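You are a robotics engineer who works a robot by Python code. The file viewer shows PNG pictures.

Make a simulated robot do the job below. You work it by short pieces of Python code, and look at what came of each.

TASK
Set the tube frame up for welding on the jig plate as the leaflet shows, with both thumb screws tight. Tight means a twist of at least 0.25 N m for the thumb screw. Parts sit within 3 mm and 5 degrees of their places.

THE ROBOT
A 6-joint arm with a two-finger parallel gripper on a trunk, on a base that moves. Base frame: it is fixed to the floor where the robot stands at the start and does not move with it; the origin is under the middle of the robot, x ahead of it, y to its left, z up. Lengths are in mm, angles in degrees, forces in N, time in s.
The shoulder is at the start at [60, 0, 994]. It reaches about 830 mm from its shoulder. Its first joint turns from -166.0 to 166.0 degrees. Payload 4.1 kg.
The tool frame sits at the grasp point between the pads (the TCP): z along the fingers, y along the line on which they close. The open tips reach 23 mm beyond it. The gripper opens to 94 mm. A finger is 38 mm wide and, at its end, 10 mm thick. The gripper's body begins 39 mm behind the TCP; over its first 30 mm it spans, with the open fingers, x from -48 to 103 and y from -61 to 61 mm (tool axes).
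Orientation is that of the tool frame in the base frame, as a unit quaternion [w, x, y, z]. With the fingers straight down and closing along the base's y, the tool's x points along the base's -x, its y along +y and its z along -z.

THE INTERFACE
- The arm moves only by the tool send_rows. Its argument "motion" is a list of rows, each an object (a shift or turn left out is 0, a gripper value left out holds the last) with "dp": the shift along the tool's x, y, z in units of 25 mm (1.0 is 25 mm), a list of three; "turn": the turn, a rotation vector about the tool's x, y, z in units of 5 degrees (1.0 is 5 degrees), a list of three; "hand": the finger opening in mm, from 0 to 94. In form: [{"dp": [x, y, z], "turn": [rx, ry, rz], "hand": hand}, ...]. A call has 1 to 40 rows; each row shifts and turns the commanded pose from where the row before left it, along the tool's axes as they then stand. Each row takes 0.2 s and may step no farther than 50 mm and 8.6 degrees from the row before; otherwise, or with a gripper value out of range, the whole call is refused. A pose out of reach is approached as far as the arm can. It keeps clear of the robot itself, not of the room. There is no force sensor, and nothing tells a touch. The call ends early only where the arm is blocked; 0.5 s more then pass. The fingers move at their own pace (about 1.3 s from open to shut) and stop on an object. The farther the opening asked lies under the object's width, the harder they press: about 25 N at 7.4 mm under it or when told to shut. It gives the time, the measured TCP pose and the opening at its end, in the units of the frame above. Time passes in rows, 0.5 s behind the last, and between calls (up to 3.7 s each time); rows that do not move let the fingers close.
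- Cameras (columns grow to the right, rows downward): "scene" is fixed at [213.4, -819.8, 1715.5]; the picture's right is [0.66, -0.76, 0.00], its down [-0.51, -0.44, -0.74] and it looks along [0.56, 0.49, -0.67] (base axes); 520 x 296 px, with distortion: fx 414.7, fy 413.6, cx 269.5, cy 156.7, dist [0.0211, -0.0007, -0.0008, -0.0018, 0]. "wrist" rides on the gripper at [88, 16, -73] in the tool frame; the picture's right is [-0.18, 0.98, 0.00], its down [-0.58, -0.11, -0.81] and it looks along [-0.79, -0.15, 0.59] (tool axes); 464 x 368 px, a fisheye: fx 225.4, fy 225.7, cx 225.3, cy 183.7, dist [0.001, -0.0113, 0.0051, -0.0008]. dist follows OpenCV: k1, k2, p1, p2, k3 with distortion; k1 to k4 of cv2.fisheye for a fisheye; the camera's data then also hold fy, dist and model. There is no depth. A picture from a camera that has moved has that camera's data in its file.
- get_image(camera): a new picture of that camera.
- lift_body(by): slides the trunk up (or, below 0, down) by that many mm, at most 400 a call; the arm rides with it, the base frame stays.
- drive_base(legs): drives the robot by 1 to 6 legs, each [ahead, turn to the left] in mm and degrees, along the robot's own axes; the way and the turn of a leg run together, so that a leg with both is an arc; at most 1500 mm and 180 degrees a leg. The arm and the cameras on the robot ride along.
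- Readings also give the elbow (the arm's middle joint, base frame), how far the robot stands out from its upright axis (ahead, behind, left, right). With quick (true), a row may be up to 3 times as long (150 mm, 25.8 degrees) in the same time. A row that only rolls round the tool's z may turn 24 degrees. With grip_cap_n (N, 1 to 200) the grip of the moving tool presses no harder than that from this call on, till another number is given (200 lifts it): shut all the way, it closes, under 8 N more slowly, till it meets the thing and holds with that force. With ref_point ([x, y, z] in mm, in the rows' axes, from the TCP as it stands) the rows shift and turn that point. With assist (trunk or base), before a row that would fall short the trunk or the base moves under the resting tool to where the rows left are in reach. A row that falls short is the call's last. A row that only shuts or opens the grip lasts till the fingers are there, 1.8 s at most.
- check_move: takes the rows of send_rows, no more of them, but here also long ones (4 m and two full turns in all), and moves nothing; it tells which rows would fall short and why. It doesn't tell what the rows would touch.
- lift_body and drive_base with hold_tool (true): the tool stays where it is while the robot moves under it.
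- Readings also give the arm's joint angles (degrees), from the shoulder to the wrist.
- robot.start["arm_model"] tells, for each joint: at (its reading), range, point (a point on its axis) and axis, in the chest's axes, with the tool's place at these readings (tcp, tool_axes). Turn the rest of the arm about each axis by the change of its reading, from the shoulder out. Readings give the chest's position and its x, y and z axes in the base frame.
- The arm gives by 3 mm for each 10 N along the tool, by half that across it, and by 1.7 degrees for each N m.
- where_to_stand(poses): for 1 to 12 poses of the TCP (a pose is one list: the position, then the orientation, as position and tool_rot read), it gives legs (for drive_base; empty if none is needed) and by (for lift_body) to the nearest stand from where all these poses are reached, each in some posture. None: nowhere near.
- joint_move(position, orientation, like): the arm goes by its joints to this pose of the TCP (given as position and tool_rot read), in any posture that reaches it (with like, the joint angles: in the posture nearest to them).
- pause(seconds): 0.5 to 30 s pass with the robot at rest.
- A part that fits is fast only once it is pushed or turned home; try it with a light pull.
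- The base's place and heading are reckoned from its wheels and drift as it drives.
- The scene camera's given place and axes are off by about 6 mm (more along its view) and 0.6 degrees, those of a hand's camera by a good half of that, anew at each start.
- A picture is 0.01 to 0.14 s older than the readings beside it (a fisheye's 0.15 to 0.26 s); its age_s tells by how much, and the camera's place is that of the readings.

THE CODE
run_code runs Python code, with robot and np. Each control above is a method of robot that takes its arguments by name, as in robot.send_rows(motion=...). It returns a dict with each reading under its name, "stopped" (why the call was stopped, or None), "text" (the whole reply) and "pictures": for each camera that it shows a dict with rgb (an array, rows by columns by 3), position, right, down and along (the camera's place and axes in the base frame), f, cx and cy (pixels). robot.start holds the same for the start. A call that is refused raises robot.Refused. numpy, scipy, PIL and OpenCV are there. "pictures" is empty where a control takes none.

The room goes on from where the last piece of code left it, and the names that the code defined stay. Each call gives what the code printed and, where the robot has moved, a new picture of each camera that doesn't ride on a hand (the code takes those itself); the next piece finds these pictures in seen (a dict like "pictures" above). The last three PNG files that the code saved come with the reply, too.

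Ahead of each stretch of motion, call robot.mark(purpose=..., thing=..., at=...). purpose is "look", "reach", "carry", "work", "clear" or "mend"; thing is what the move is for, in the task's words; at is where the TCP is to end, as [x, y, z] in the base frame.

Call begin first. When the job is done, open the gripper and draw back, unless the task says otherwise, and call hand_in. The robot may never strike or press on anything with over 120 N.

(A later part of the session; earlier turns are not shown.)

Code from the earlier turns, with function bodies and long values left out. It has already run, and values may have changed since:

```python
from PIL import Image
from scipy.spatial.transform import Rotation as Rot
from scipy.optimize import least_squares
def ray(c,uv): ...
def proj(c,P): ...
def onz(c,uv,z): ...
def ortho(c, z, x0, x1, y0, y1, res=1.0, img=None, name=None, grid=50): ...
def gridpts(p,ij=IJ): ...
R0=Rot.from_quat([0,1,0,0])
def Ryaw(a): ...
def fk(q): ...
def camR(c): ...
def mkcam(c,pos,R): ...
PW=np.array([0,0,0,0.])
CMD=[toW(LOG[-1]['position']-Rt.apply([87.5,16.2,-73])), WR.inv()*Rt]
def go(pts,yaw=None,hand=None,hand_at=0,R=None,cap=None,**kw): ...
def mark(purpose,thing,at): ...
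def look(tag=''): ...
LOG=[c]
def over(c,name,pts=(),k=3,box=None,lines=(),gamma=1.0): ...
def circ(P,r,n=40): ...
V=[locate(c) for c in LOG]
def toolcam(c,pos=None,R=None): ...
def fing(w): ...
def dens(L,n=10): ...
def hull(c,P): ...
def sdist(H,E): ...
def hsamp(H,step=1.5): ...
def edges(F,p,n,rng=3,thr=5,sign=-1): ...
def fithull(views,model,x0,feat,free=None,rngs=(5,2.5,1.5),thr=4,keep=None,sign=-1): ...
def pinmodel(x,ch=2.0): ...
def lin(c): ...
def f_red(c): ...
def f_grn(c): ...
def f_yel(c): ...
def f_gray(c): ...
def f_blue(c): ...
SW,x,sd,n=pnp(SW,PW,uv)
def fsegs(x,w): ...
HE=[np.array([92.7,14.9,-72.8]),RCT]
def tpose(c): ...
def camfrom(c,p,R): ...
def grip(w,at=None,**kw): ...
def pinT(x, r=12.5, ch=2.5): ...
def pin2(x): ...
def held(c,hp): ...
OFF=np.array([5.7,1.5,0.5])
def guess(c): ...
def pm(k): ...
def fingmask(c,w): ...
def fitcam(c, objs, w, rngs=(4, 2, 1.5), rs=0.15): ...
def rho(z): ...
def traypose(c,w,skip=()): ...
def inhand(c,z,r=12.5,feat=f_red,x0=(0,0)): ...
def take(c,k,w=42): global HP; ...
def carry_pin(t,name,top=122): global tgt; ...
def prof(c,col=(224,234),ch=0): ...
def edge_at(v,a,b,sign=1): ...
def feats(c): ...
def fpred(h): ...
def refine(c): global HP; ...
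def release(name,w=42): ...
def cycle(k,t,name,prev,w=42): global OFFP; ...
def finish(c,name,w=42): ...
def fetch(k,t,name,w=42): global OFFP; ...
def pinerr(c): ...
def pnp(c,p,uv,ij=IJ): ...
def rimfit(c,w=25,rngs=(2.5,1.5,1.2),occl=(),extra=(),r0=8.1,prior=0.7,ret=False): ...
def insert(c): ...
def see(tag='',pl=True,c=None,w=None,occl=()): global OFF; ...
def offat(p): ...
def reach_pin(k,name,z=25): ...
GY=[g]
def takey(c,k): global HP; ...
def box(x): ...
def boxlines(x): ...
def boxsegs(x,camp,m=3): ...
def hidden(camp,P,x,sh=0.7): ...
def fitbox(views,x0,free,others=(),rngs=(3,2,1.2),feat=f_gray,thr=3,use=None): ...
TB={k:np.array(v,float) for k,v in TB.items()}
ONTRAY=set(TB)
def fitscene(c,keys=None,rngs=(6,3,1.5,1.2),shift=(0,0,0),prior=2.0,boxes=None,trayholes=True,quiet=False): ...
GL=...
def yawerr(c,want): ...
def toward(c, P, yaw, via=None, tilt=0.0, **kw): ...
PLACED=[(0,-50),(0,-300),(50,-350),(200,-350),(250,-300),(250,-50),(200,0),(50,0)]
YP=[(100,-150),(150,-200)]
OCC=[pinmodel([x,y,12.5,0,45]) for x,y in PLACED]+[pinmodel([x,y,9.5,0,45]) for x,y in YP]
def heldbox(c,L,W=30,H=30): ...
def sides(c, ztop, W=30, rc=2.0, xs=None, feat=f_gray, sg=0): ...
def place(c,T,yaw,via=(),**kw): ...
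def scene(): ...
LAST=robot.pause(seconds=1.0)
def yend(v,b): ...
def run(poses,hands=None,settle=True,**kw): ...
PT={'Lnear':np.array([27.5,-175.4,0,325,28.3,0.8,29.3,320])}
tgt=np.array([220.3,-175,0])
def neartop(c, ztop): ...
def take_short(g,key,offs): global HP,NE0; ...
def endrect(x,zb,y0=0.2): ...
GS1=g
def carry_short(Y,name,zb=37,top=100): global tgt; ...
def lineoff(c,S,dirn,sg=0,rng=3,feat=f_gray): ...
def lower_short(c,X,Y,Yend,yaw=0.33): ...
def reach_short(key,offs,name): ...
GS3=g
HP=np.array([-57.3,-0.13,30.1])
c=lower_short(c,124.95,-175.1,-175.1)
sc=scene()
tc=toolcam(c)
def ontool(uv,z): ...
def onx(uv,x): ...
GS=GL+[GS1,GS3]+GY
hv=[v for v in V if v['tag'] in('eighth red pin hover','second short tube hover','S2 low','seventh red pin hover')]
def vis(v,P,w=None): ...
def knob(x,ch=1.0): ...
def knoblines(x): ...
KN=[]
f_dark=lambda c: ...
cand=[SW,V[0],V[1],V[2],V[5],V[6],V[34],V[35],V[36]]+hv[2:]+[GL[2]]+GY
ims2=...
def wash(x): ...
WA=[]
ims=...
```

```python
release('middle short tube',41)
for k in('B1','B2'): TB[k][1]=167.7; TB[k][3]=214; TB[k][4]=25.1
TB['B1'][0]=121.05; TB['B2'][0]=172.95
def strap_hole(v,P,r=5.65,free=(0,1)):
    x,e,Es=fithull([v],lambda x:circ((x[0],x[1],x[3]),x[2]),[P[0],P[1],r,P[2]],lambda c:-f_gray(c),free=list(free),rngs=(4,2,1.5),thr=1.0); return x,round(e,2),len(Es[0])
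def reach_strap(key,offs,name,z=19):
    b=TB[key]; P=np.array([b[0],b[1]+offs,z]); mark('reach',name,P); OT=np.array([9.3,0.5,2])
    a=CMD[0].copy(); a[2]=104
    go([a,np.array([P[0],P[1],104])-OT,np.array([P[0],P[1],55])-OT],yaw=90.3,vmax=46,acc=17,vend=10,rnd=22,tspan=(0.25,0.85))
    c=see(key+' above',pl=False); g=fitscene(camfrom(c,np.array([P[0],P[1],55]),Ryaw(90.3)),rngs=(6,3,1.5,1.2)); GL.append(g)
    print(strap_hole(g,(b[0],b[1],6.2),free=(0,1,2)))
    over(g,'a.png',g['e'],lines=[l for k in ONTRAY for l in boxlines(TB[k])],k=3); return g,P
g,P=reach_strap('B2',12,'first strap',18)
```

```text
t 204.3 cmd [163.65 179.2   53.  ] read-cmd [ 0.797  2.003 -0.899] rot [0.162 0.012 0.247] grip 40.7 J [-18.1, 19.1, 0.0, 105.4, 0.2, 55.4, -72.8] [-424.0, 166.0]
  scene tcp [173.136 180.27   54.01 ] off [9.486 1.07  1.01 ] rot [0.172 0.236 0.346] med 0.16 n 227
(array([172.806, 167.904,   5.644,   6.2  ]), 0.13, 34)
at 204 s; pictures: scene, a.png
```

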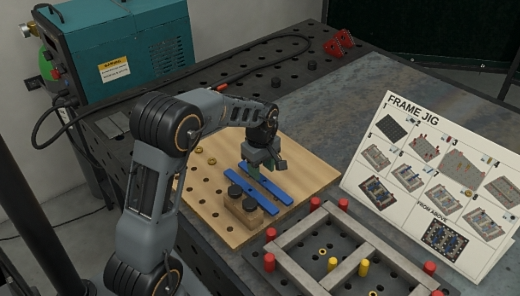

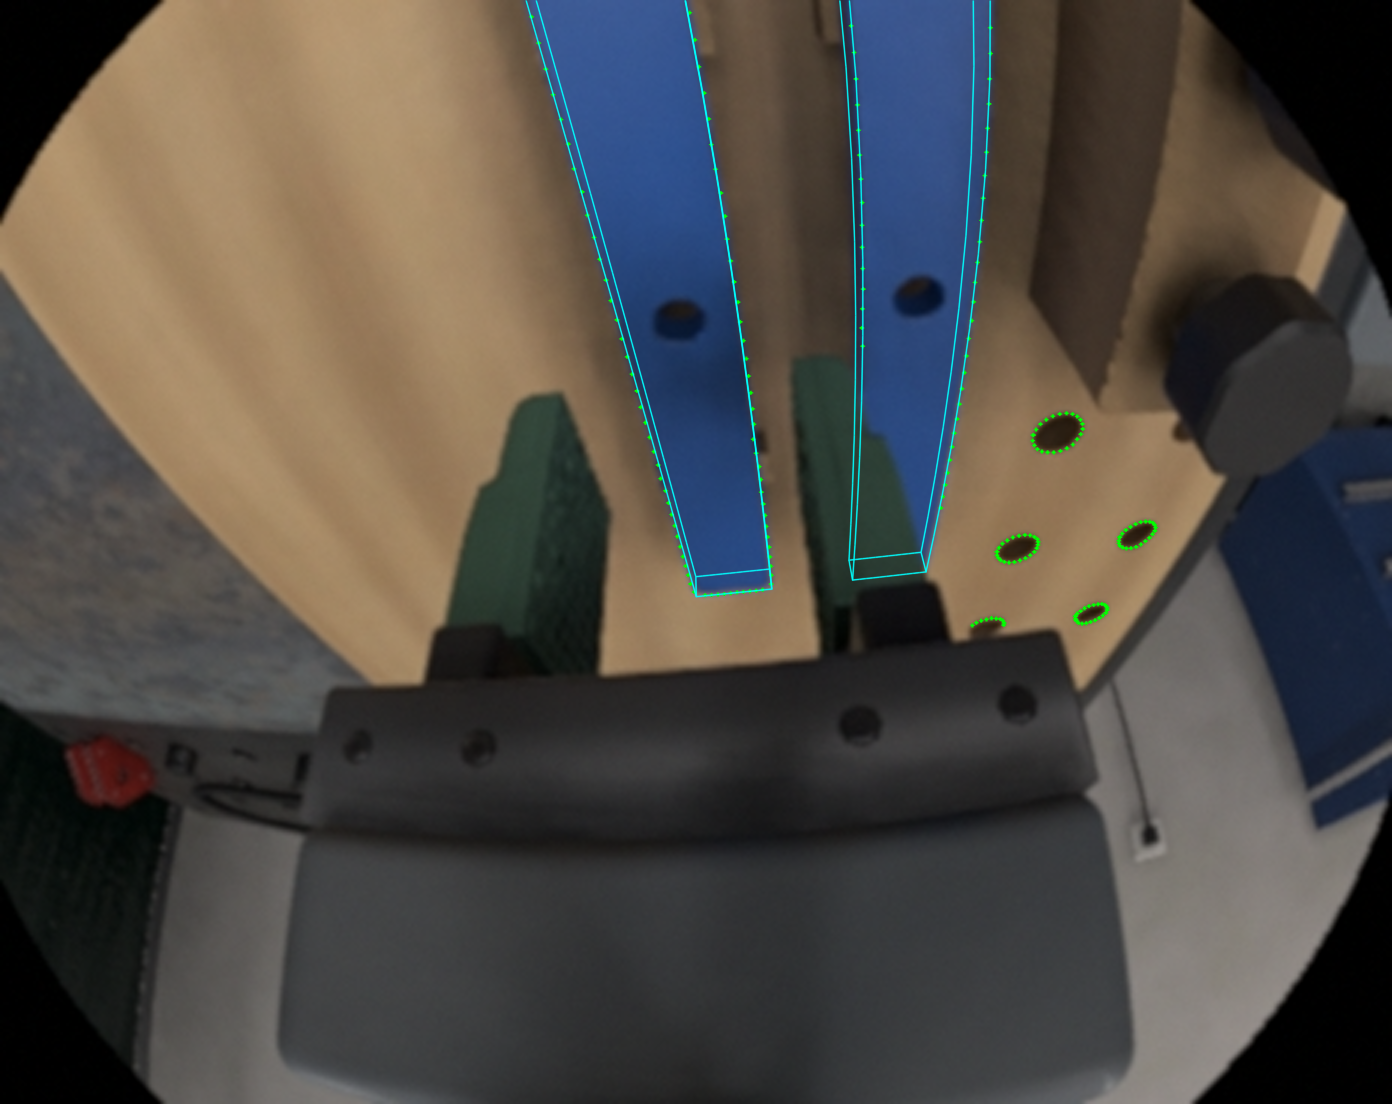

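```python
def take_strap(g,P,key):
    global HP
    b=TB[key]
    toward(g,P,90.3,vmax=20,acc=10,vend=6,tspan=(0,0.6))
    c=see(key+' at',pl=False); g=fitscene(camfrom(c,P,Ryaw(90.3)),rngs=(5,3,1.5,1.2)); d=P-tpose(g)[0]; d[2]=min(0,d[2]+1.5); d[1]=0
    assert np.abs(d).max()<4.5
    grip(0,at=CMD[0]+d*[0.8,0.8,0.7] if np.abs(d).max()>0.8 else None)
    c=see(key+' grip',pl=False); g=fitscene(camfrom(c,P,Ryaw(90.3)),rngs=(3,2,1.5,1.2))
    p,R=tpose(g); HP=R.inv().apply(np.array([b[0],b[1],6.2])-p)   # centre of the hole on the strap's top
    print(HP,strap_hole(toolcam(g),HP),strap_hole(toolcam(g),HP,free=(0,1,3))); assert 23<LAST['grip_width']<26
    ONTRAY.discard(key); return g
def carry_strap(Y,name,top=102):
    global tgt
    tgt=np.array([125,Y,38.]); P=tgt+[0,0,20]-R0.apply(HP); mark('carry',name,P-[0,0,20]); hov=P-(np.array([7.6+0.005*Y,1.5+0.003*Y,1.3]))
    a=CMD[0].copy(); a[2]=top; b=hov.copy(); b[2]=top
    go([a,b,hov],yaw=0.3,vmax=40,acc=11,vend=7,rnd=20,tspan=(0.2,0.8))
    c=see(name+' hover',occl=OCC); print(held(c,HP)-tgt,yawerr(c,0.33),strap_hole(toolcam(c),HP),strap_hole(toolcam(c),HP,free=(0,1,3))); return c
g=take_strap(g,P,'B2'); GB=[g]
c=carry_strap(-250,'first strap')
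over(c,'a.png',c['e'],k=3)
Image.fromarray(np.hstack([over(toolcam(v),None,k=8,box=(180,100,270,190),gamma=0.7,lines=[circ(HP,5.65)]) for v in (g,c)])).save('b.png')
```

```text
t 205.4 cmd [163.464 178.63   16.99 ] read-cmd [-0.432  1.867 -0.29 ] rot [0.162 0.011 0.269] grip 40.7 J [-18.0, 22.4, 0.0, 107.6, 0.2, 50.0, -72.4] [-424.0, 166.0]
  scene tcp [172.74  179.067  20.023] off [9.276 0.437 3.033] rot [0.093 0.309 0.056] med 0.16 n 190
t 206.4 cmd [163.464 178.63   16.99 ] read-cmd [-0.446  1.966 -0.29 ] rot [0.162 0.011 0.269] grip 25.7 J [-18.0, 22.4, 0.0, 107.6, 0.2, 50.0, -72.4] [-424.0, 166.0]
  scene tcp [172.913 179.397  18.514] off [9.448 0.766 1.524] rot [-0.021  0.161  0.222] med 0.14 n 161
[11.692 -0.036 12.318] (array([11.586,  0.049,  5.65 , 12.318]), 0.37, 40) (array([ 8.774, -0.289,  5.65 , 15.287]), 0.13, 38)
t 210.6 cmd [ 130.342 -250.714   69.018] read-cmd [ 2.755  1.523 -0.018] rot [ 0.237 -0.098  0.222] grip 25.7 J [37.7, 25.9, 0.0, 92.2, 0.3, 61.9, -38.6] [-424.0, 166.0]
first strap hover  rim tcp [ 137.62  -249.549   71.873] off [7.278 1.165 2.854] rot [-0.034  0.014  0.17 ] bias 0.14 med 0.12 n 108
[ 0.925  0.311 21.557] [-0.034  0.014  0.14 ] (array([11.564,  0.151,  5.65 , 12.318]), 0.29, 40) (array([10.83 ,  0.014,  5.65 , 13.106]), 0.24, 39)
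at 211 s; pictures: scene, a.png, b.png
```

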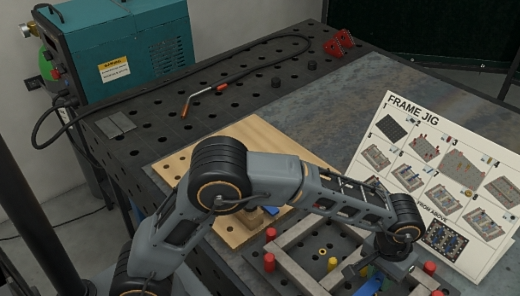

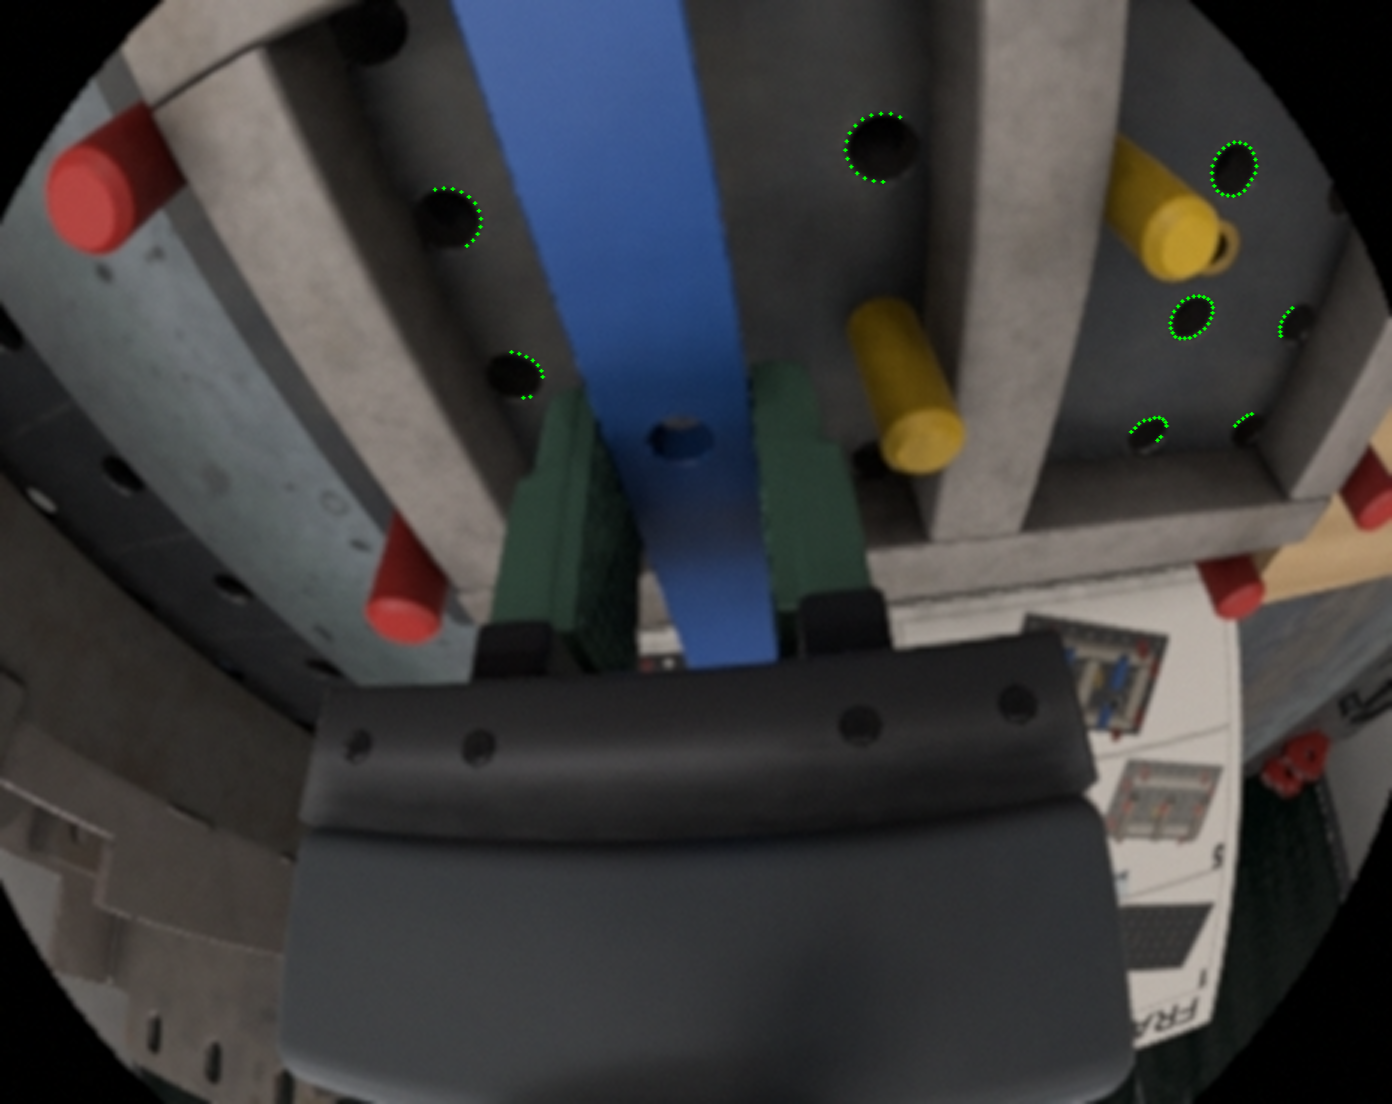

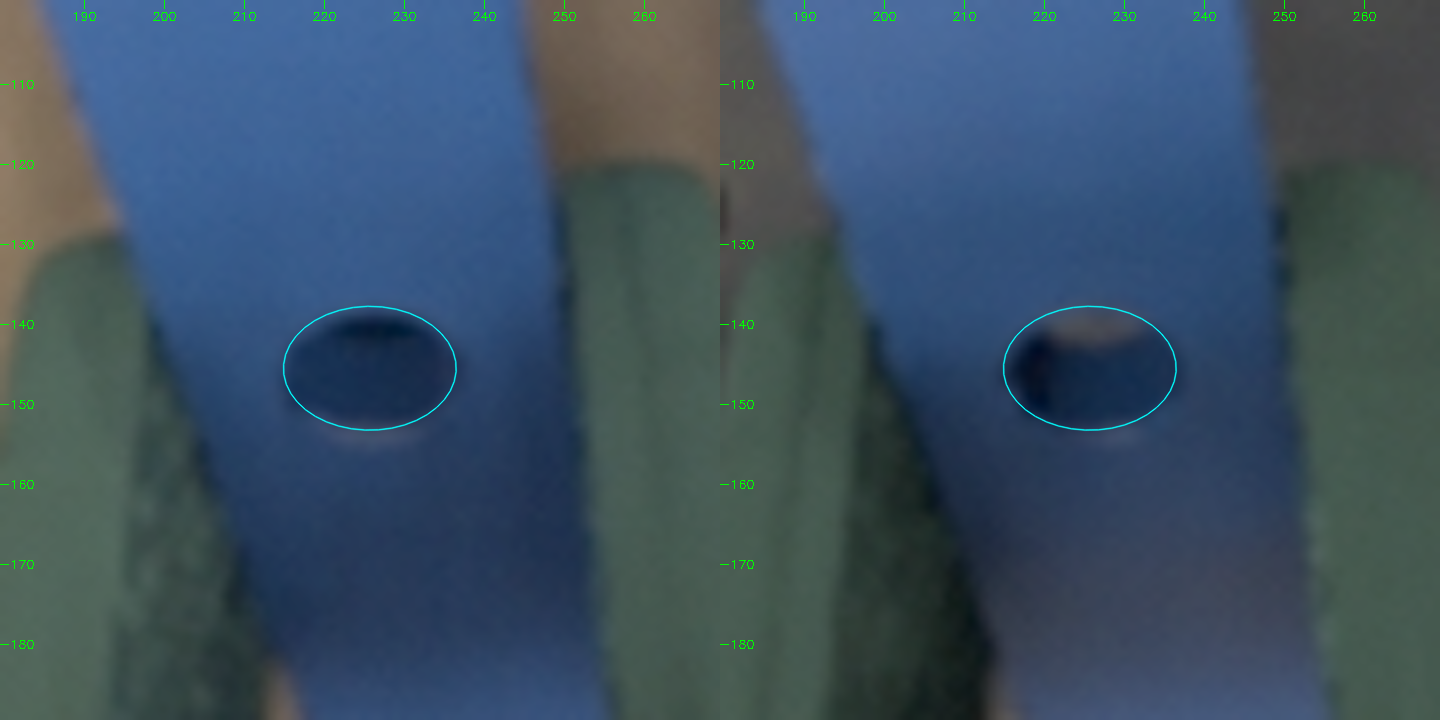

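```python
OB=[np.array([x,y,0,24,24,0,45.]) for x,y in PLACED]+[np.array([x,y,0,18,18,0,45.]) for x,y in YP]+[np.array([b[0],b[1],b[2],b[3],30,0,30.]) for b in PT.values()]
def rimfit(c,w=25,rngs=(2.5,1.5,1.2),occl=(),extra=(),r0=8.1,prior=0.7,ret=False,heldb=None):
    M=fingmask(c,w); F=-f_gray(c); Rc=camR(c); x=np.r_[np.zeros(6),0]
    Rp=HE[1]@(Rot.from_rotvec(np.radians([0,0.05,0.05]))*c['cmd'][1]).as_matrix().T
    f=lambda x:mkcam(c,c['position']+x[:3],Rc@Rot.from_rotvec(np.radians(x[3:6])).as_matrix().T)
    G=gridpts(PW); t=np.linspace(0,2*np.pi,32,endpoint=False); ring=np.c_[np.cos(t),np.sin(t),0*t]
    P=(G[:,None]+r0*ring[None]).reshape(-1,3); nG=len(G)
    for q in((125,-99.95,0.4),(125,-249.95,0.4)): P=np.r_[P,np.array(q)+5.25*ring]; nG+=1
    T=np.tile(np.c_[-np.sin(t),np.cos(t),0*t],(nG,1)); N=np.tile(ring,(nG,1))
    for rng in rngs:
        g=f(x); p=proj(g,P); d=proj(g,P+0.1*T)-p; n=np.c_[d[:,1],-d[:,0]]; n/=np.linalg.norm(n,axis=1)[:,None]
        s_=((proj(g,P+0.1*N)-p)*n).sum(1); n*=np.sign(s_)[:,None]; sc=np.abs(s_)*10
        e,ok=edges(F,p,n,rng,2.0)
        ok&=(np.hypot(p[:,0]-c['cx'],p[:,1]-c['cy'])<238)&(sc>0.35)
        ei=np.clip(np.round(p).astype(int),0,[463,367]); ok&=~M[ei[:,1],ei[:,0]]
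        for b in OB: ok&=~hidden(g['position'],P+[0,0,0.01],np.r_[b[:5],b[5]+2.1,b[6]],2.0)
        if HELD is not None:
            pt,Rt=tpose(g); ok&=~hidden(HE[0],Rt.inv().apply(P-pt),HELD,2.0)
        wt=np.clip(np.linalg.norm(d,axis=1)*10*2*np.pi*r0/32/2,0,1)**0.5
        def res(x):
            g=f(x); return np.r_[(((proj(g,P[ok])-e[ok])*n[ok]).sum(1)+x[6])*wt[ok],np.degrees(Rot.from_matrix(camR(g).T@Rp).as_rotvec())*prior*3]
        r=least_squares(res,x,loss=rho,f_scale=0.25); x=r.x
    g=f(x); g['e']=e[ok]; p,R=tpose(g)
    print('  rim tcp',p,'off',p-c['cmd'][0],'rot',np.degrees((R*c['cmd'][1].inv()).as_rotvec()),'bias',round(x[6],2),'med',round(np.median(np.abs(r.fun)),2),'n',ok.sum())
    return g
def see(tag='',pl=True,c=None,w=None,occl=()):
    global OFF
    c=c or look(tag); c['given']=(c['position'].copy(),camR(c)); g=guess(c)
    if pl:
        print(tag,end=''); g=rimfit(g,w if w is not None else LAST['grip_width'],rngs=(6,4,2,1.2)); OFF=tpose(g)[0]-g['cmd'][0]; V.append(g)
    return g
GOFF=np.array([6.4,0.3,1.2])
HP=np.array([11.3,0.1,12.3]); HELD=np.array([HP[0],0,90,214,26,HP[2],HP[2]+8])
c=see('again',c=LOG[-1]); print(held(c,HP))
place(c,(125,-250,41.5),0.33,vmax=8,acc=5,vend=4)
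c=see('B2 low'); print(held(c,HP),yawerr(c,0.33))
over(c,'a.png',c['e'],k=3);
```

```text
again  rim tcp [ 137.556 -249.569   72.018] off [7.214 1.145 3.   ] rot [-0.05  -0.006  0.176] bias 0.15 med 0.13 n 191
[ 126.257 -249.574   59.717]
t 211.7 cmd [ 129.087 -251.18    50.8  ] read-cmd [ 2.539  1.679 -0.4  ] rot [ 0.123 -0.106  0.367] grip 25.7 J [37.7, 27.2, 0.0, 93.6, 0.2, 59.2, -38.6] [-424.0, 166.0]
B2 low  rim tcp [ 136.466 -250.472   53.654] off [7.379 0.708 2.854] rot [-0.06  -0.05   0.297] bias 0.12 med 0.16 n 170
[ 125.176 -250.474   41.344] [-0.06  -0.05   0.122]
at 212 s; pictures: scene, a.png
```

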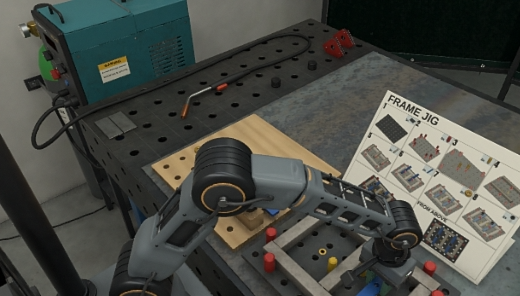

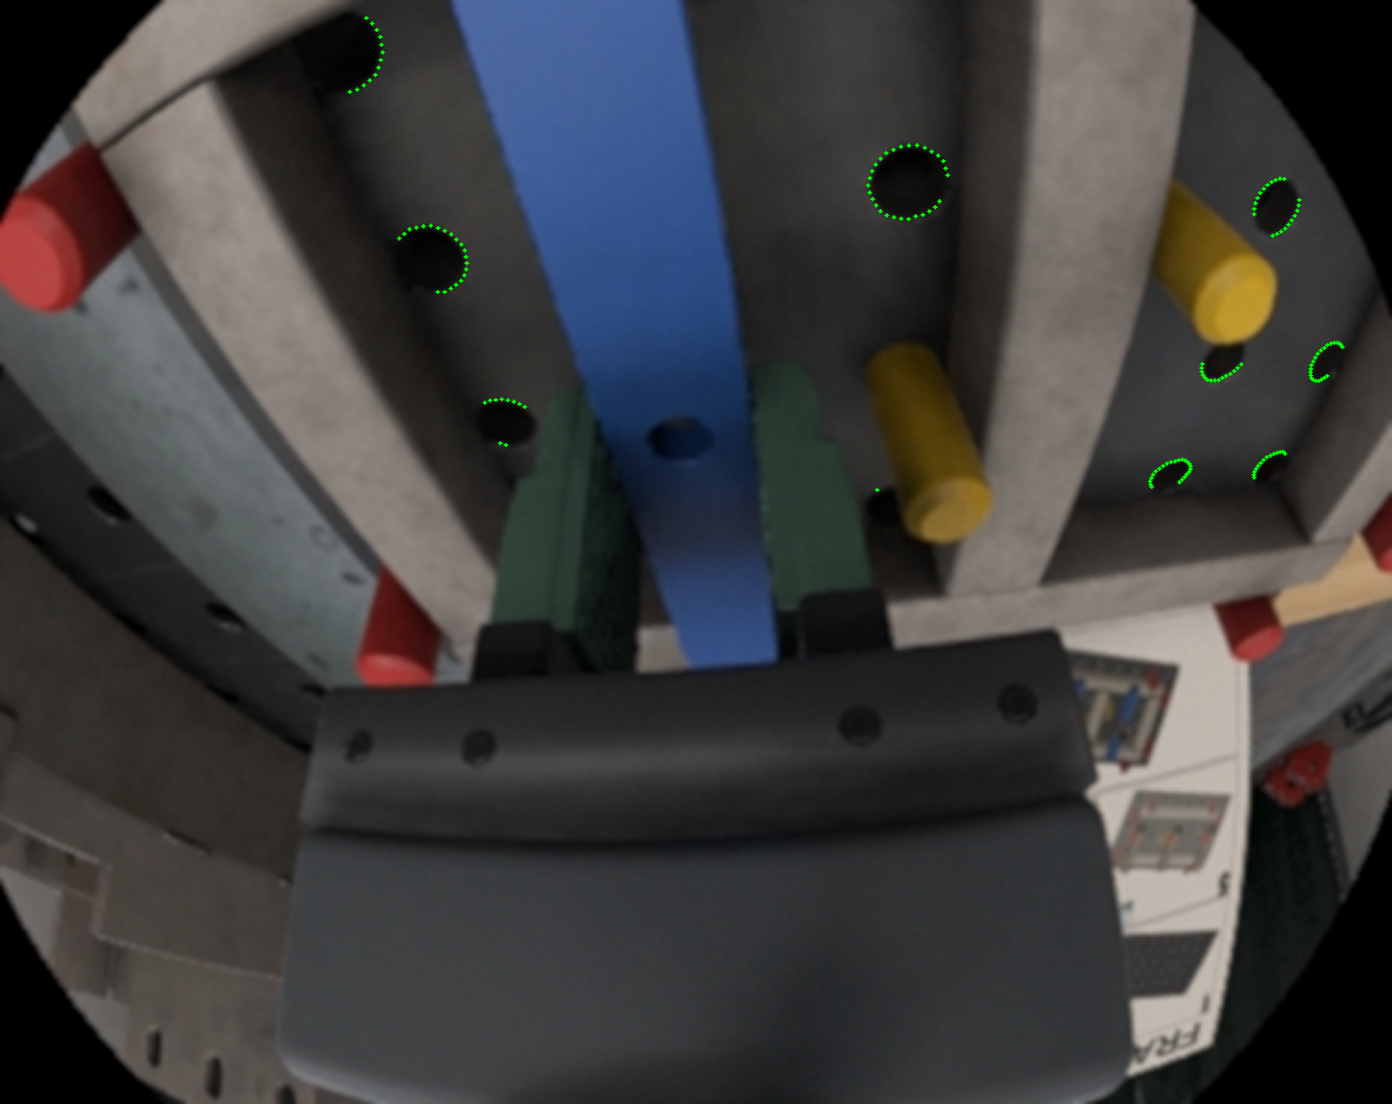

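```python
def setdown(c,T,over_=0.6):
    e=held(c,HP); d=np.array(T,float)-e
    run([(CMD[0]+d*[1,1,0.3],CMD[1]),(CMD[0]+d*[1,1,0.7],CMD[1]),(CMD[0]+d-[0,0,over_],CMD[1])])
    c=see('set'); print(held(c,HP),yawerr(c,0.33)); return c
c=setdown(c,(125,-249.95,38))
```

```text
t 212.6 cmd [ 128.91  -250.656   46.856] read-cmd [2.475 1.424 3.545] rot [ 0.123 -0.106  0.482] grip 25.7 J [37.7, 27.3, 0.0, 93.6, 0.2, 59.2, -38.6] [-424.0, 166.0]
set  rim tcp [ 136.536 -249.878   53.327] off [7.625 0.778 6.472] rot [-0.146  0.015  0.356] bias 0.07 med 0.15 n 167
[ 125.232 -249.91    41.03 ] [-0.146  0.015  0.181]
at 213 s; pictures: scene
```

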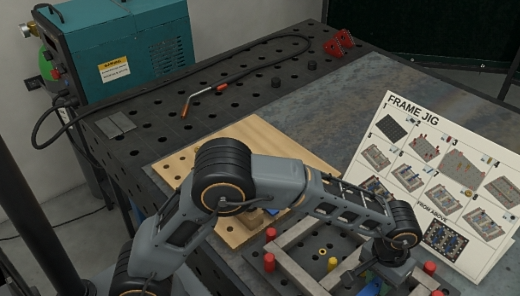

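```python
for v,k,X,rngY in((GS1,'B1',134.05,(85,150)),(GS1,'B2',185.95,(75,95)),(GL[2],'B1',134.05,(130,200)),(V[30],'B2',159.95,(70,95)),(V[34],'B2',159.95,(70,100))):
    top=6.2+lineoff(v,np.linspace((X,rngY[0],6.2),(X,rngY[1],6.2),25),(0,0,1),1,feat=f_blue)
    bot=-3.5+lineoff(v,np.linspace((X,rngY[0],-3.5),(X,rngY[1],-3.5),25),(0,0,1),1,rng=3,feat=lambda c:(c['rgb'][...,2].astype(float)-c['rgb'][...,0]))
    print(v['tag'],k,top,bot)
tc=toolcam(c)
for z in(12.3,13.3):
    print(z,[s_*13+lineoff(tc,np.linspace((70,s_*13,z),(30,s_*13,z),25),(0,s_,0),-1,feat=f_blue)*s_ for s_ in(-1,1)])
over(GS1,'a.png',k=6,box=(290,0,464,200),gamma=0.7,lines=[dens(np.array([(X,61,z),(X,200,z)])) for X in(134.05,185.95) for z in(6.2,-3.8)]);
```

```text
S1 grip B1 6.66 -3.21
S1 grip B2 7.54 -3.05
S1 above B1 6.84 -2.96
seventh red pin hover B2 6.51 -2.94
eighth red pin hover B2 6.12 -3.63
12.3 [-12.35, 13.09]
13.3 [-12.65, 13.07]
at 213 s; pictures: a.png
```

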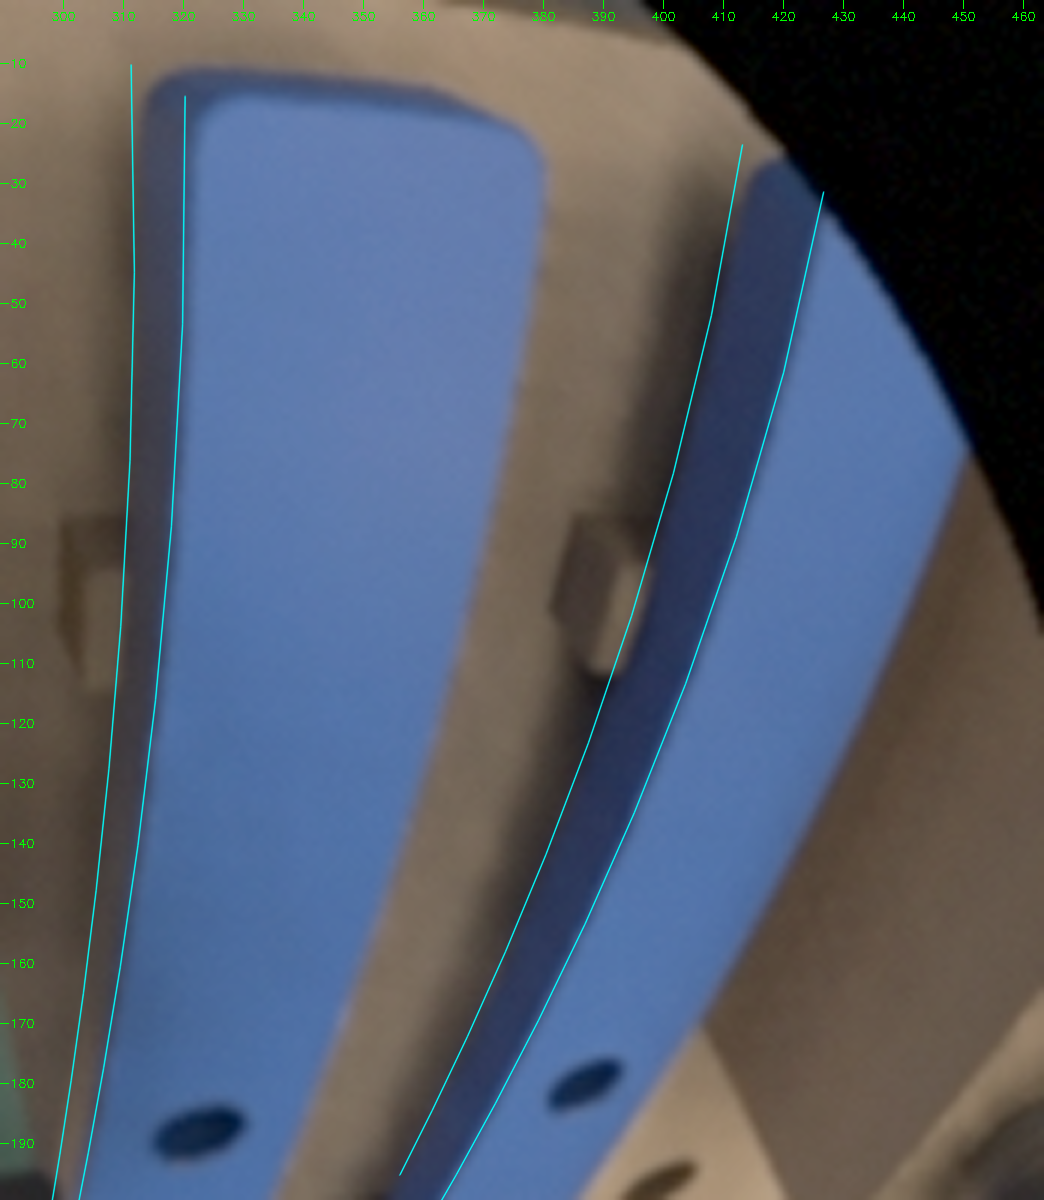

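```python
HP=np.array([10.15,0.0,13.3]); HELD=np.array([HP[0],0,90,214,26,HP[2],HP[2]+10]); print(held(c,HP))
mark('mend','first strap',(135.2,-250,53.3))
run([(CMD[0]+d,CMD[1]) for d in ([0,0,4],[-0.6,0,5.8],[-1.4,0,5.8],[-1.4,0,3.0])])
c=see('set'); print(held(c,HP),yawerr(c,0.33))
```

```text
[ 126.383 -250.002   40.03 ]
t 213.7 cmd [ 127.51  -250.656   49.856] read-cmd [2.927 0.986 0.845] rot [ 0.123 -0.106  0.367] grip 25.7 J [37.9, 27.0, 0.0, 93.9, 0.2, 59.1, -38.7] [-424.0, 166.0]
set  rim tcp [ 134.741 -250.24    53.737] off [7.231 0.416 3.881] rot [-0.061  0.021  0.284] bias 0.08 med 0.15 n 165
[ 124.587 -250.332   40.441] [-0.061  0.021  0.108]
at 214 s; pictures: scene
```

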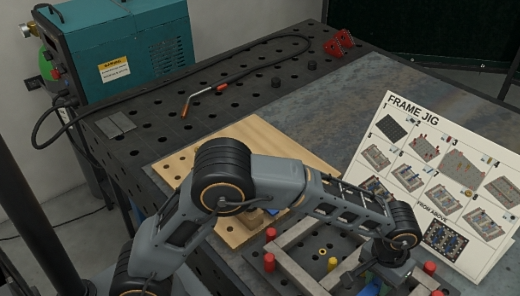

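```python
release('first strap',40); HELD=None
OB.append(np.array([124.6,-250.3,90,214,26,30,40.]))
c=see('B2 rel'); print(strap_hole(c,(125,-250,40),r=5.75)); VB2=[c]
TB['B1'][4]=25.4; TB['B1'][5]=-3.8
g,P=reach_strap('B1',30,'second strap',21.5)
```

```text
B2 rel  rim tcp [ 134.833 -250.328   52.407] off [7.323 0.327 2.551] rot [-0.169 -0.018  0.278] bias 0.08 med 0.15 n 159
(array([ 124.529, -250.296,    5.75 ,   40.   ]), 0.11, 40)
t 218.9 cmd [111.75 197.2   53.  ] read-cmd [-1.114  3.02   0.701] rot [-0.248  0.063  0.409] grip 39.9 J [-23.2, 12.2, 0.0, 115.0, -0.2, 53.0, -67.4] [-424.0, 166.0]
  scene tcp [120.461 198.025  55.683] off [8.711 0.825 2.683] rot [-0.019  0.275  0.206] med 0.12 n 119
(array([120.915, 167.586,   5.763,   6.2  ]), 0.22, 38)
at 219 s; pictures: scene, a.png
```

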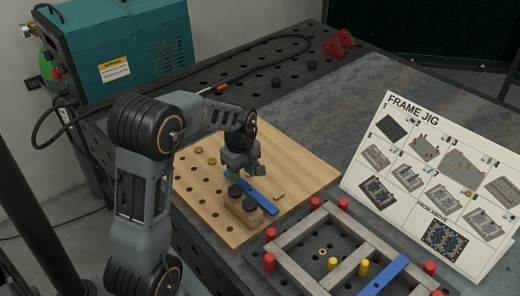

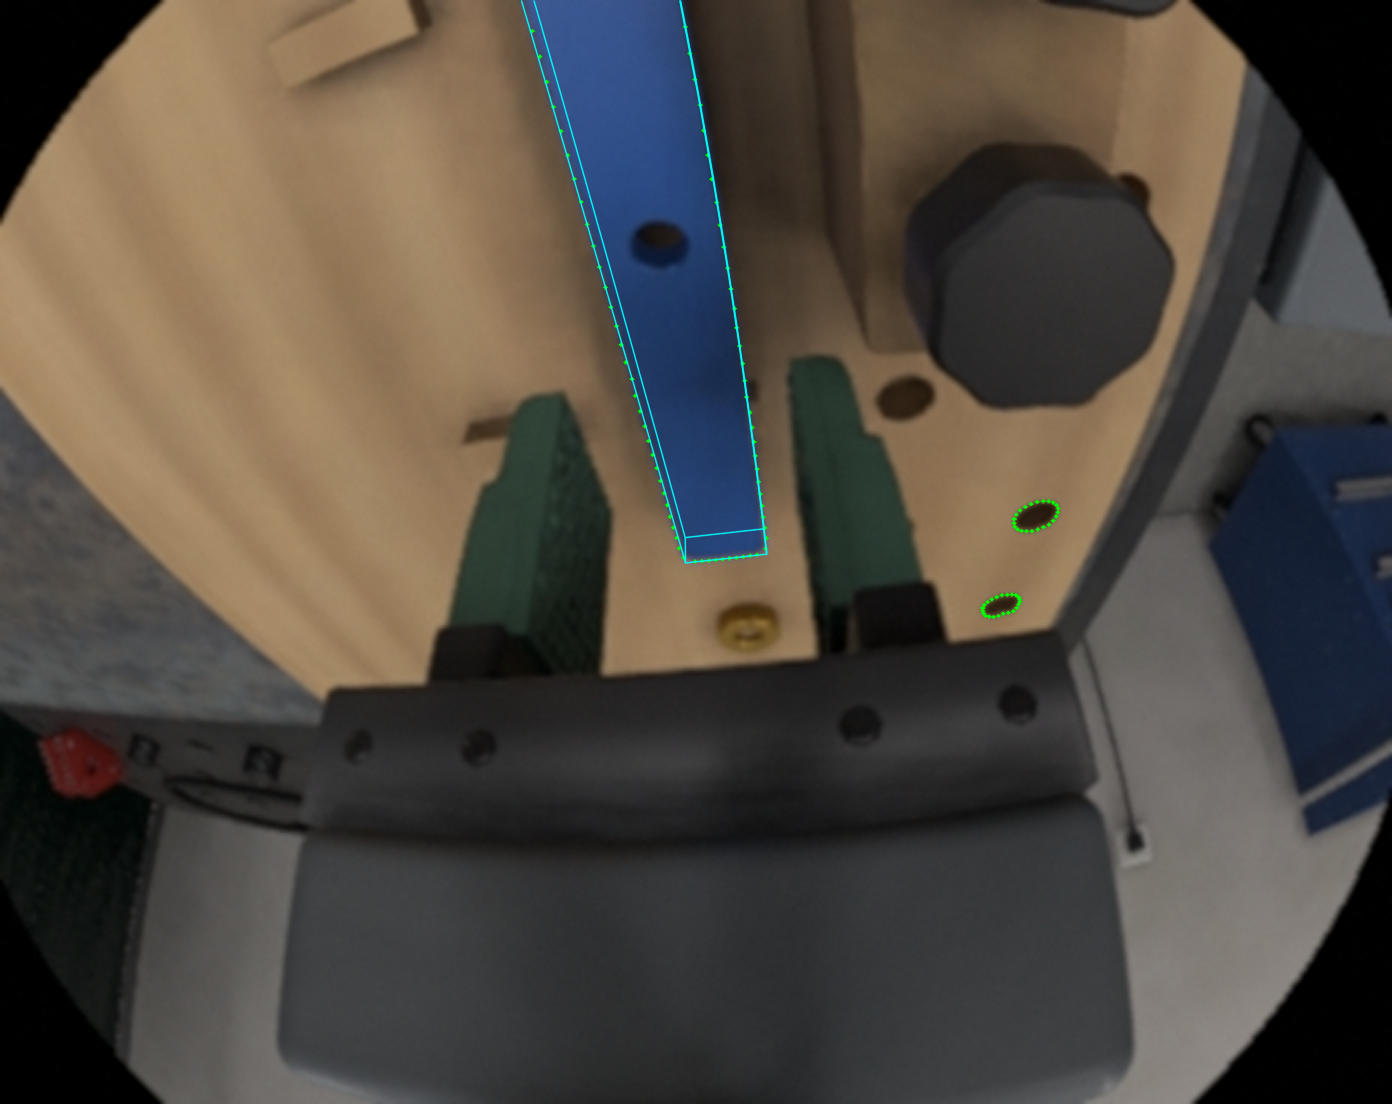

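```python
def take_strap(g,P,key):
    global HP
    b=TB[key]
    toward(g,P,90.3,vmax=20,acc=10,vend=6,tspan=(0,0.6))
    c=see(key+' at',pl=False); g=fitscene(camfrom(c,P,Ryaw(90.3)),rngs=(5,3,1.5,1.2),prior=4); d=P-tpose(g)[0]; d[2]=min(0,d[2]+1.5); d[1]=0
    print(strap_hole(g,(b[0],b[1],6.2),r=5.75)); assert np.abs(d).max()<4.5
    grip(0,at=CMD[0]+d*[0.8,0.8,0.7] if np.abs(d).max()>0.8 else None)
    c=see(key+' grip',pl=False); g=fitscene(camfrom(c,P,Ryaw(90.3)),rngs=(3,2,1.5,1.2),prior=4)
    p,R=tpose(g); HP=R.inv().apply(np.array([b[0],b[1],6.2])-p)
    x=strap_hole(toolcam(g),HP,r=5.75); print(HP,x); HP[:2]=x[0][:2]; assert 23<LAST['grip_width']<26.5
    ONTRAY.discard(key); return g
g=take_strap(g,P,'B1'); GB.append(g); HELD=np.array([HP[0],0,90,214,26,HP[2],HP[2]+10])
def carry_strap(Y,name,top=106):
    global tgt
    tgt=np.array([125,Y,40.]); P=tgt+[0,0,20]-R0.apply(HP); mark('carry',name,P-[0,0,20]); hov=P-(np.array([7.6+0.005*Y,1.5+0.003*Y,2]))
    a=CMD[0].copy(); a[2]=top; b=hov.copy(); b[2]=top
    go([a,b,hov],yaw=0.3,vmax=40,acc=11,vend=7,rnd=14,tspan=(0.25,0.8))
    c=see(name+' hover'); print(held(c,HP)-tgt,yawerr(c,0.33),strap_hole(toolcam(c),HP,r=5.75)); return c
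c=carry_strap(-100,'second strap')
tc=toolcam(c)
for x_ in((80,60),(55,35)): print([s_*13+lineoff(tc,np.linspace((x_[0],s_*13,HP[2]),(x_[1],s_*13,HP[2]),15),(0,s_,0),-1,feat=f_blue)*s_ for s_ in(-1,1)])
over(c,'a.png',c['e'],k=3)
Image.fromarray(np.hstack([over(toolcam(v),None,k=8,box=(175,70,265,160),gamma=0.7,lines=[circ(HP,5.75)]) for v in (g,c)])).save('b.png')
```

```text
t 220.1 cmd [112.339 196.875  18.817] read-cmd [-0.856  0.94   1.083] rot [-0.248  0.063  0.615] grip 39.9 J [-23.0, 15.9, 0.0, 116.9, -0.3, 47.3, -67.6] [-424.0, 166.0]
  scene tcp [121.306 186.218  22.362] off [  8.967 -10.657   3.545] rot [-0.049  0.1    0.114] med 0.44 n 64
(array([117.95 , 168.114,   5.75 ,   6.2  ]), 0.08, 3)
t 221.2 cmd [112.339 196.875  18.817] read-cmd [-0.969  1.025  1.083] rot [-0.248  0.063  0.615] grip 25.9 J [-23.0, 15.9, 0.0, 116.9, -0.3, 47.3, -67.6] [-424.0, 166.0]
  scene tcp [121.171 194.941  21.339] off [ 8.833 -1.934  2.522] rot [-0.025  0.123  0.1  ] med 0.27 n 50
[27.234  0.181 15.151] (array([28.684,  0.09 ,  5.75 , 15.151]), 0.19, 46)
t 225.6 cmd [ 146.584 -101.29    73.151] read-cmd [ 1.102  1.741 -0.55 ] rot [0.    0.    0.108] grip 25.5 J [20.0, 15.5, 0.0, 106.7, 0.0, 57.6, -20.6] [-424.0, 166.0]
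second strap hover  rim tcp [ 153.739 -100.03    75.739] off [7.155 1.259 2.588] rot [0.035 0.099 0.165] bias 0.27 med 0.14 n 178
[ 0.03  -0.164 20.637] [0.035 0.099 0.135] (array([28.713,  0.122,  5.75 , 15.151]), 0.26, 46)
[-12.27, 13.21]
[-12.56, 13.04]
at 226 s; pictures: scene, a.png, b.png
```

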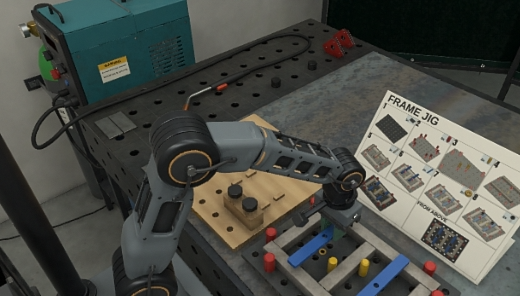

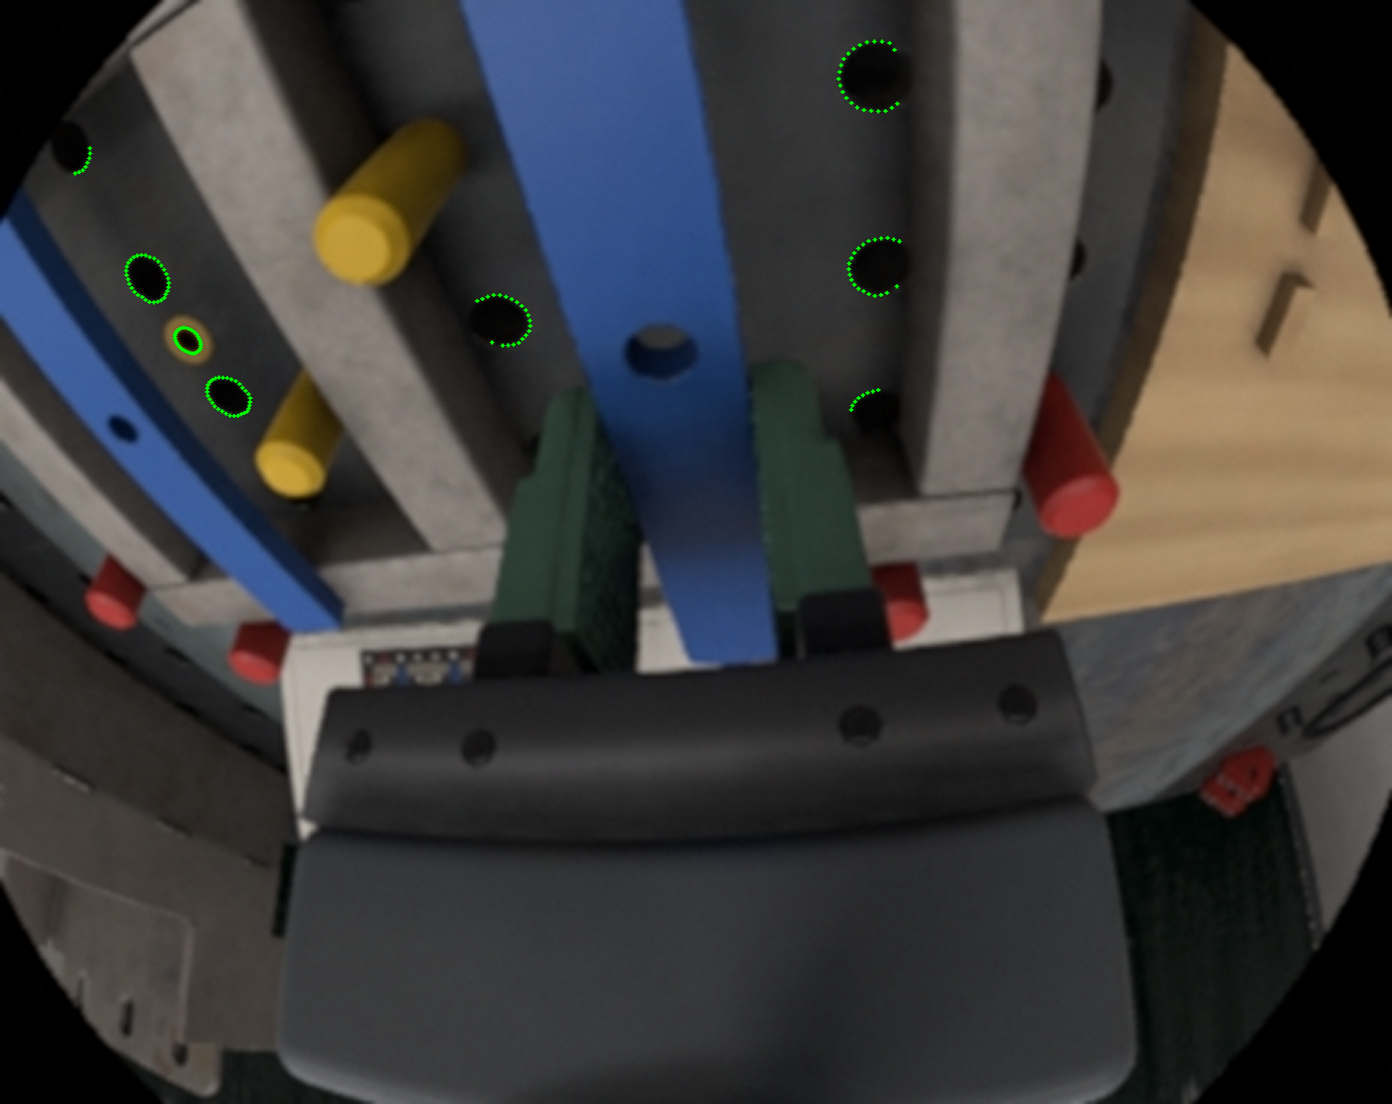

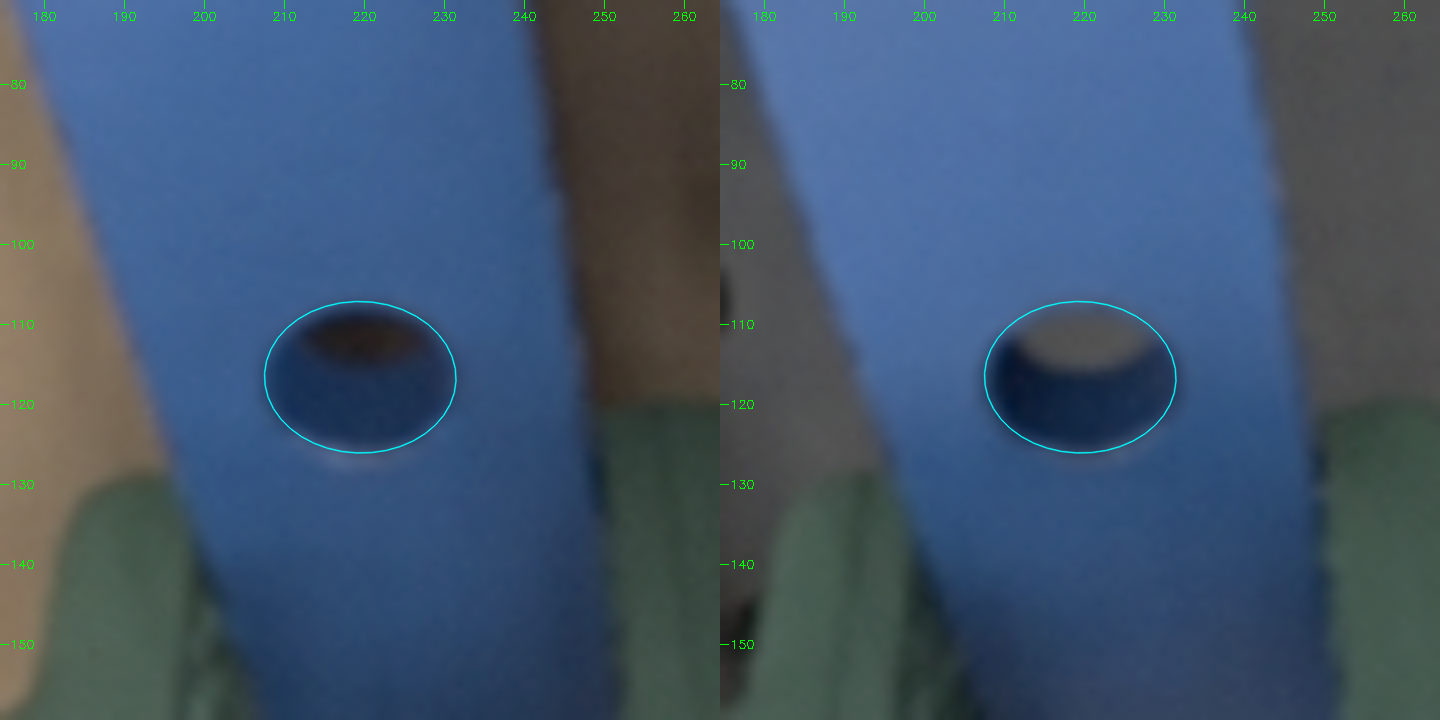

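```python
print('first strap',strap_hole(c,(125,-250,40),r=5.75))
print('far end',-78.5+lineoff(tc,np.linspace((-78.5,-6,HP[2]),(-78.5,7,HP[2]),12),(1,0,0),1,feat=f_blue))
for k,vs in(('B1',[GL[2],V[30],V[34],hv[2]]),('B2',[GS1,V[30],V[34],hv[2]])):
    X=TB[k][0]; print(k,[60.7+lineoff(v,np.linspace((X-7,60.7,6.2),(X+7,60.7,6.2),12),(0,1,0),1,feat=f_blue) for v in vs],[274.7+lineoff(v,np.linspace((X-7,274.7,6.2),(X+7,274.7,6.2),12),(0,1,0),-1,feat=f_blue) for v in (GL[0],GL[3],GL[4])])
HP=np.array([28.2,0.15,15.2])
place(c,(125,-100,44),0.33,vmax=8,acc=5,vend=4)
c=see('B1 low'); print(held(c,HP),yawerr(c,0.33)); print('first strap',strap_hole(c,(125,-250,40),r=5.75))
```

```text
first strap (array([ 124.132, -250.484,    5.75 ,   40.   ]), 0.09, 22)
far end -79.9
B1 [60.410000000000004, nan, 60.330000000000005, 60.550000000000004] [275.76, 275.71999999999997, 275.57]
B2 [60.940000000000005, 60.870000000000005, 59.57, 60.1] [275.09, 275.11, 275.19]
t 226.6 cmd [ 146.045 -101.247   56.612] read-cmd [ 1.811  2.631 -1.211] rot [-0.008  0.114  0.242] grip 25.5 J [19.9, 16.8, 0.0, 108.0, 0.0, 55.1, -20.5] [-424.0, 166.0]
B1 low  rim tcp [153.142 -98.905  59.732] off [7.097 2.342 3.119] rot [0.057 0.041 0.342] bias 0.17 med 0.13 n 174
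[124.931 -98.99   44.552] [0.057 0.041 0.178]
first strap (array([ 124.26 , -250.612,    5.75 ,   40.   ]), 0.11, 22)
at 227 s; pictures: scene
```

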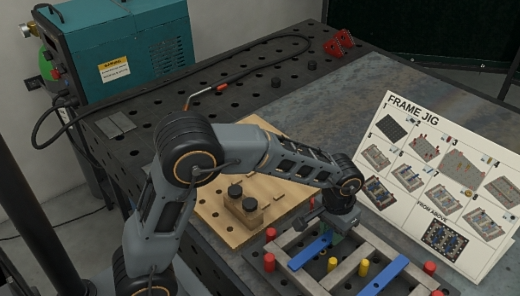

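```python
HP=np.array([29.2,0.15,14.7])
c=setdown(c,(125,-99.95,40),over_=0.3)
print(strap_hole(c,(125,-100,40),r=5.75)); print('first strap',strap_hole(c,(125,-250,40),r=5.75))
```

```text
t 227.4 cmd [ 147.114 -102.197   51.26 ] read-cmd [1.985 1.233 1.241] rot [-0.016  0.229  0.242] grip 25.5 J [20.1, 17.6, 0.0, 107.6, -0.1, 55.0, -20.6] [-424.0, 166.0]
set  rim tcp [ 154.681 -100.925   54.83 ] off [7.568 1.272 3.571] rot [0.015 0.167 0.248] bias 0.19 med 0.16 n 176
[ 125.438 -100.983   40.216] [0.014 0.167 0.084]
(array([ 125.814, -101.028,    5.75 ,   40.   ]), 0.25, 46)
first strap (array([ 124.137, -250.497,    5.75 ,   40.   ]), 0.1, 22)
at 227 s; pictures: scene
```

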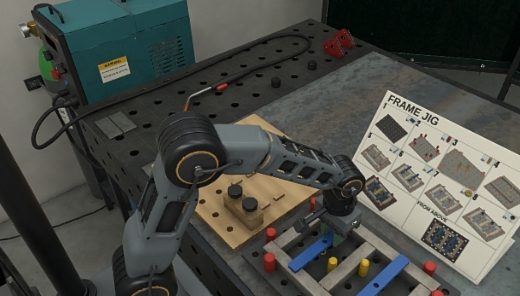

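```python
run([(CMD[0]+d,CMD[1]) for d in ([-0.3,0.5,1.0],[-0.4,0.8,0.0])])
c=see('set'); print(held(c,HP),strap_hole(c,(125,-100,40),r=5.75))
```

```text
t 228.1 cmd [ 146.714 -101.397   51.26 ] read-cmd [2.286 0.419 1.241] rot [-0.016  0.229  0.242] grip 25.5 J [20.1, 17.6, 0.0, 107.6, -0.1, 55.0, -20.6] [-424.0, 166.0]
set  rim tcp [ 154.37  -101.042   54.83 ] off [7.656 0.356 3.57 ] rot [0.023 0.207 0.27 ] bias 0.21 med 0.19 n 171
[ 125.116 -101.108   40.235] (array([ 125.509, -101.131,    5.75 ,   40.   ]), 0.24, 46)
at 228 s; pictures: scene
```

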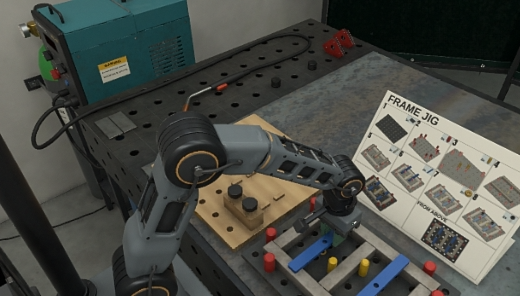

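```python
run([(CMD[0]+d,CMD[1]) for d in ([0,0,2],[0,0.2,3.2])])
c=see('free'); print(held(c,HP))
```

```text
t 228.8 cmd [ 146.714 -101.197   54.46 ] read-cmd [ 2.357  1.138 -0.159] rot [ 0.008 -0.114  0.356] grip 25.5 J [20.1, 17.3, 0.0, 107.7, 0.0, 54.9, -20.7] [-424.0, 166.0]
free  rim tcp [ 154.428 -101.041   55.187] off [7.714 0.157 0.727] rot [0.042 0.133 0.301] bias 0.19 med 0.19 n 173
[ 125.194 -101.118   40.554]
at 229 s; pictures: scene
```

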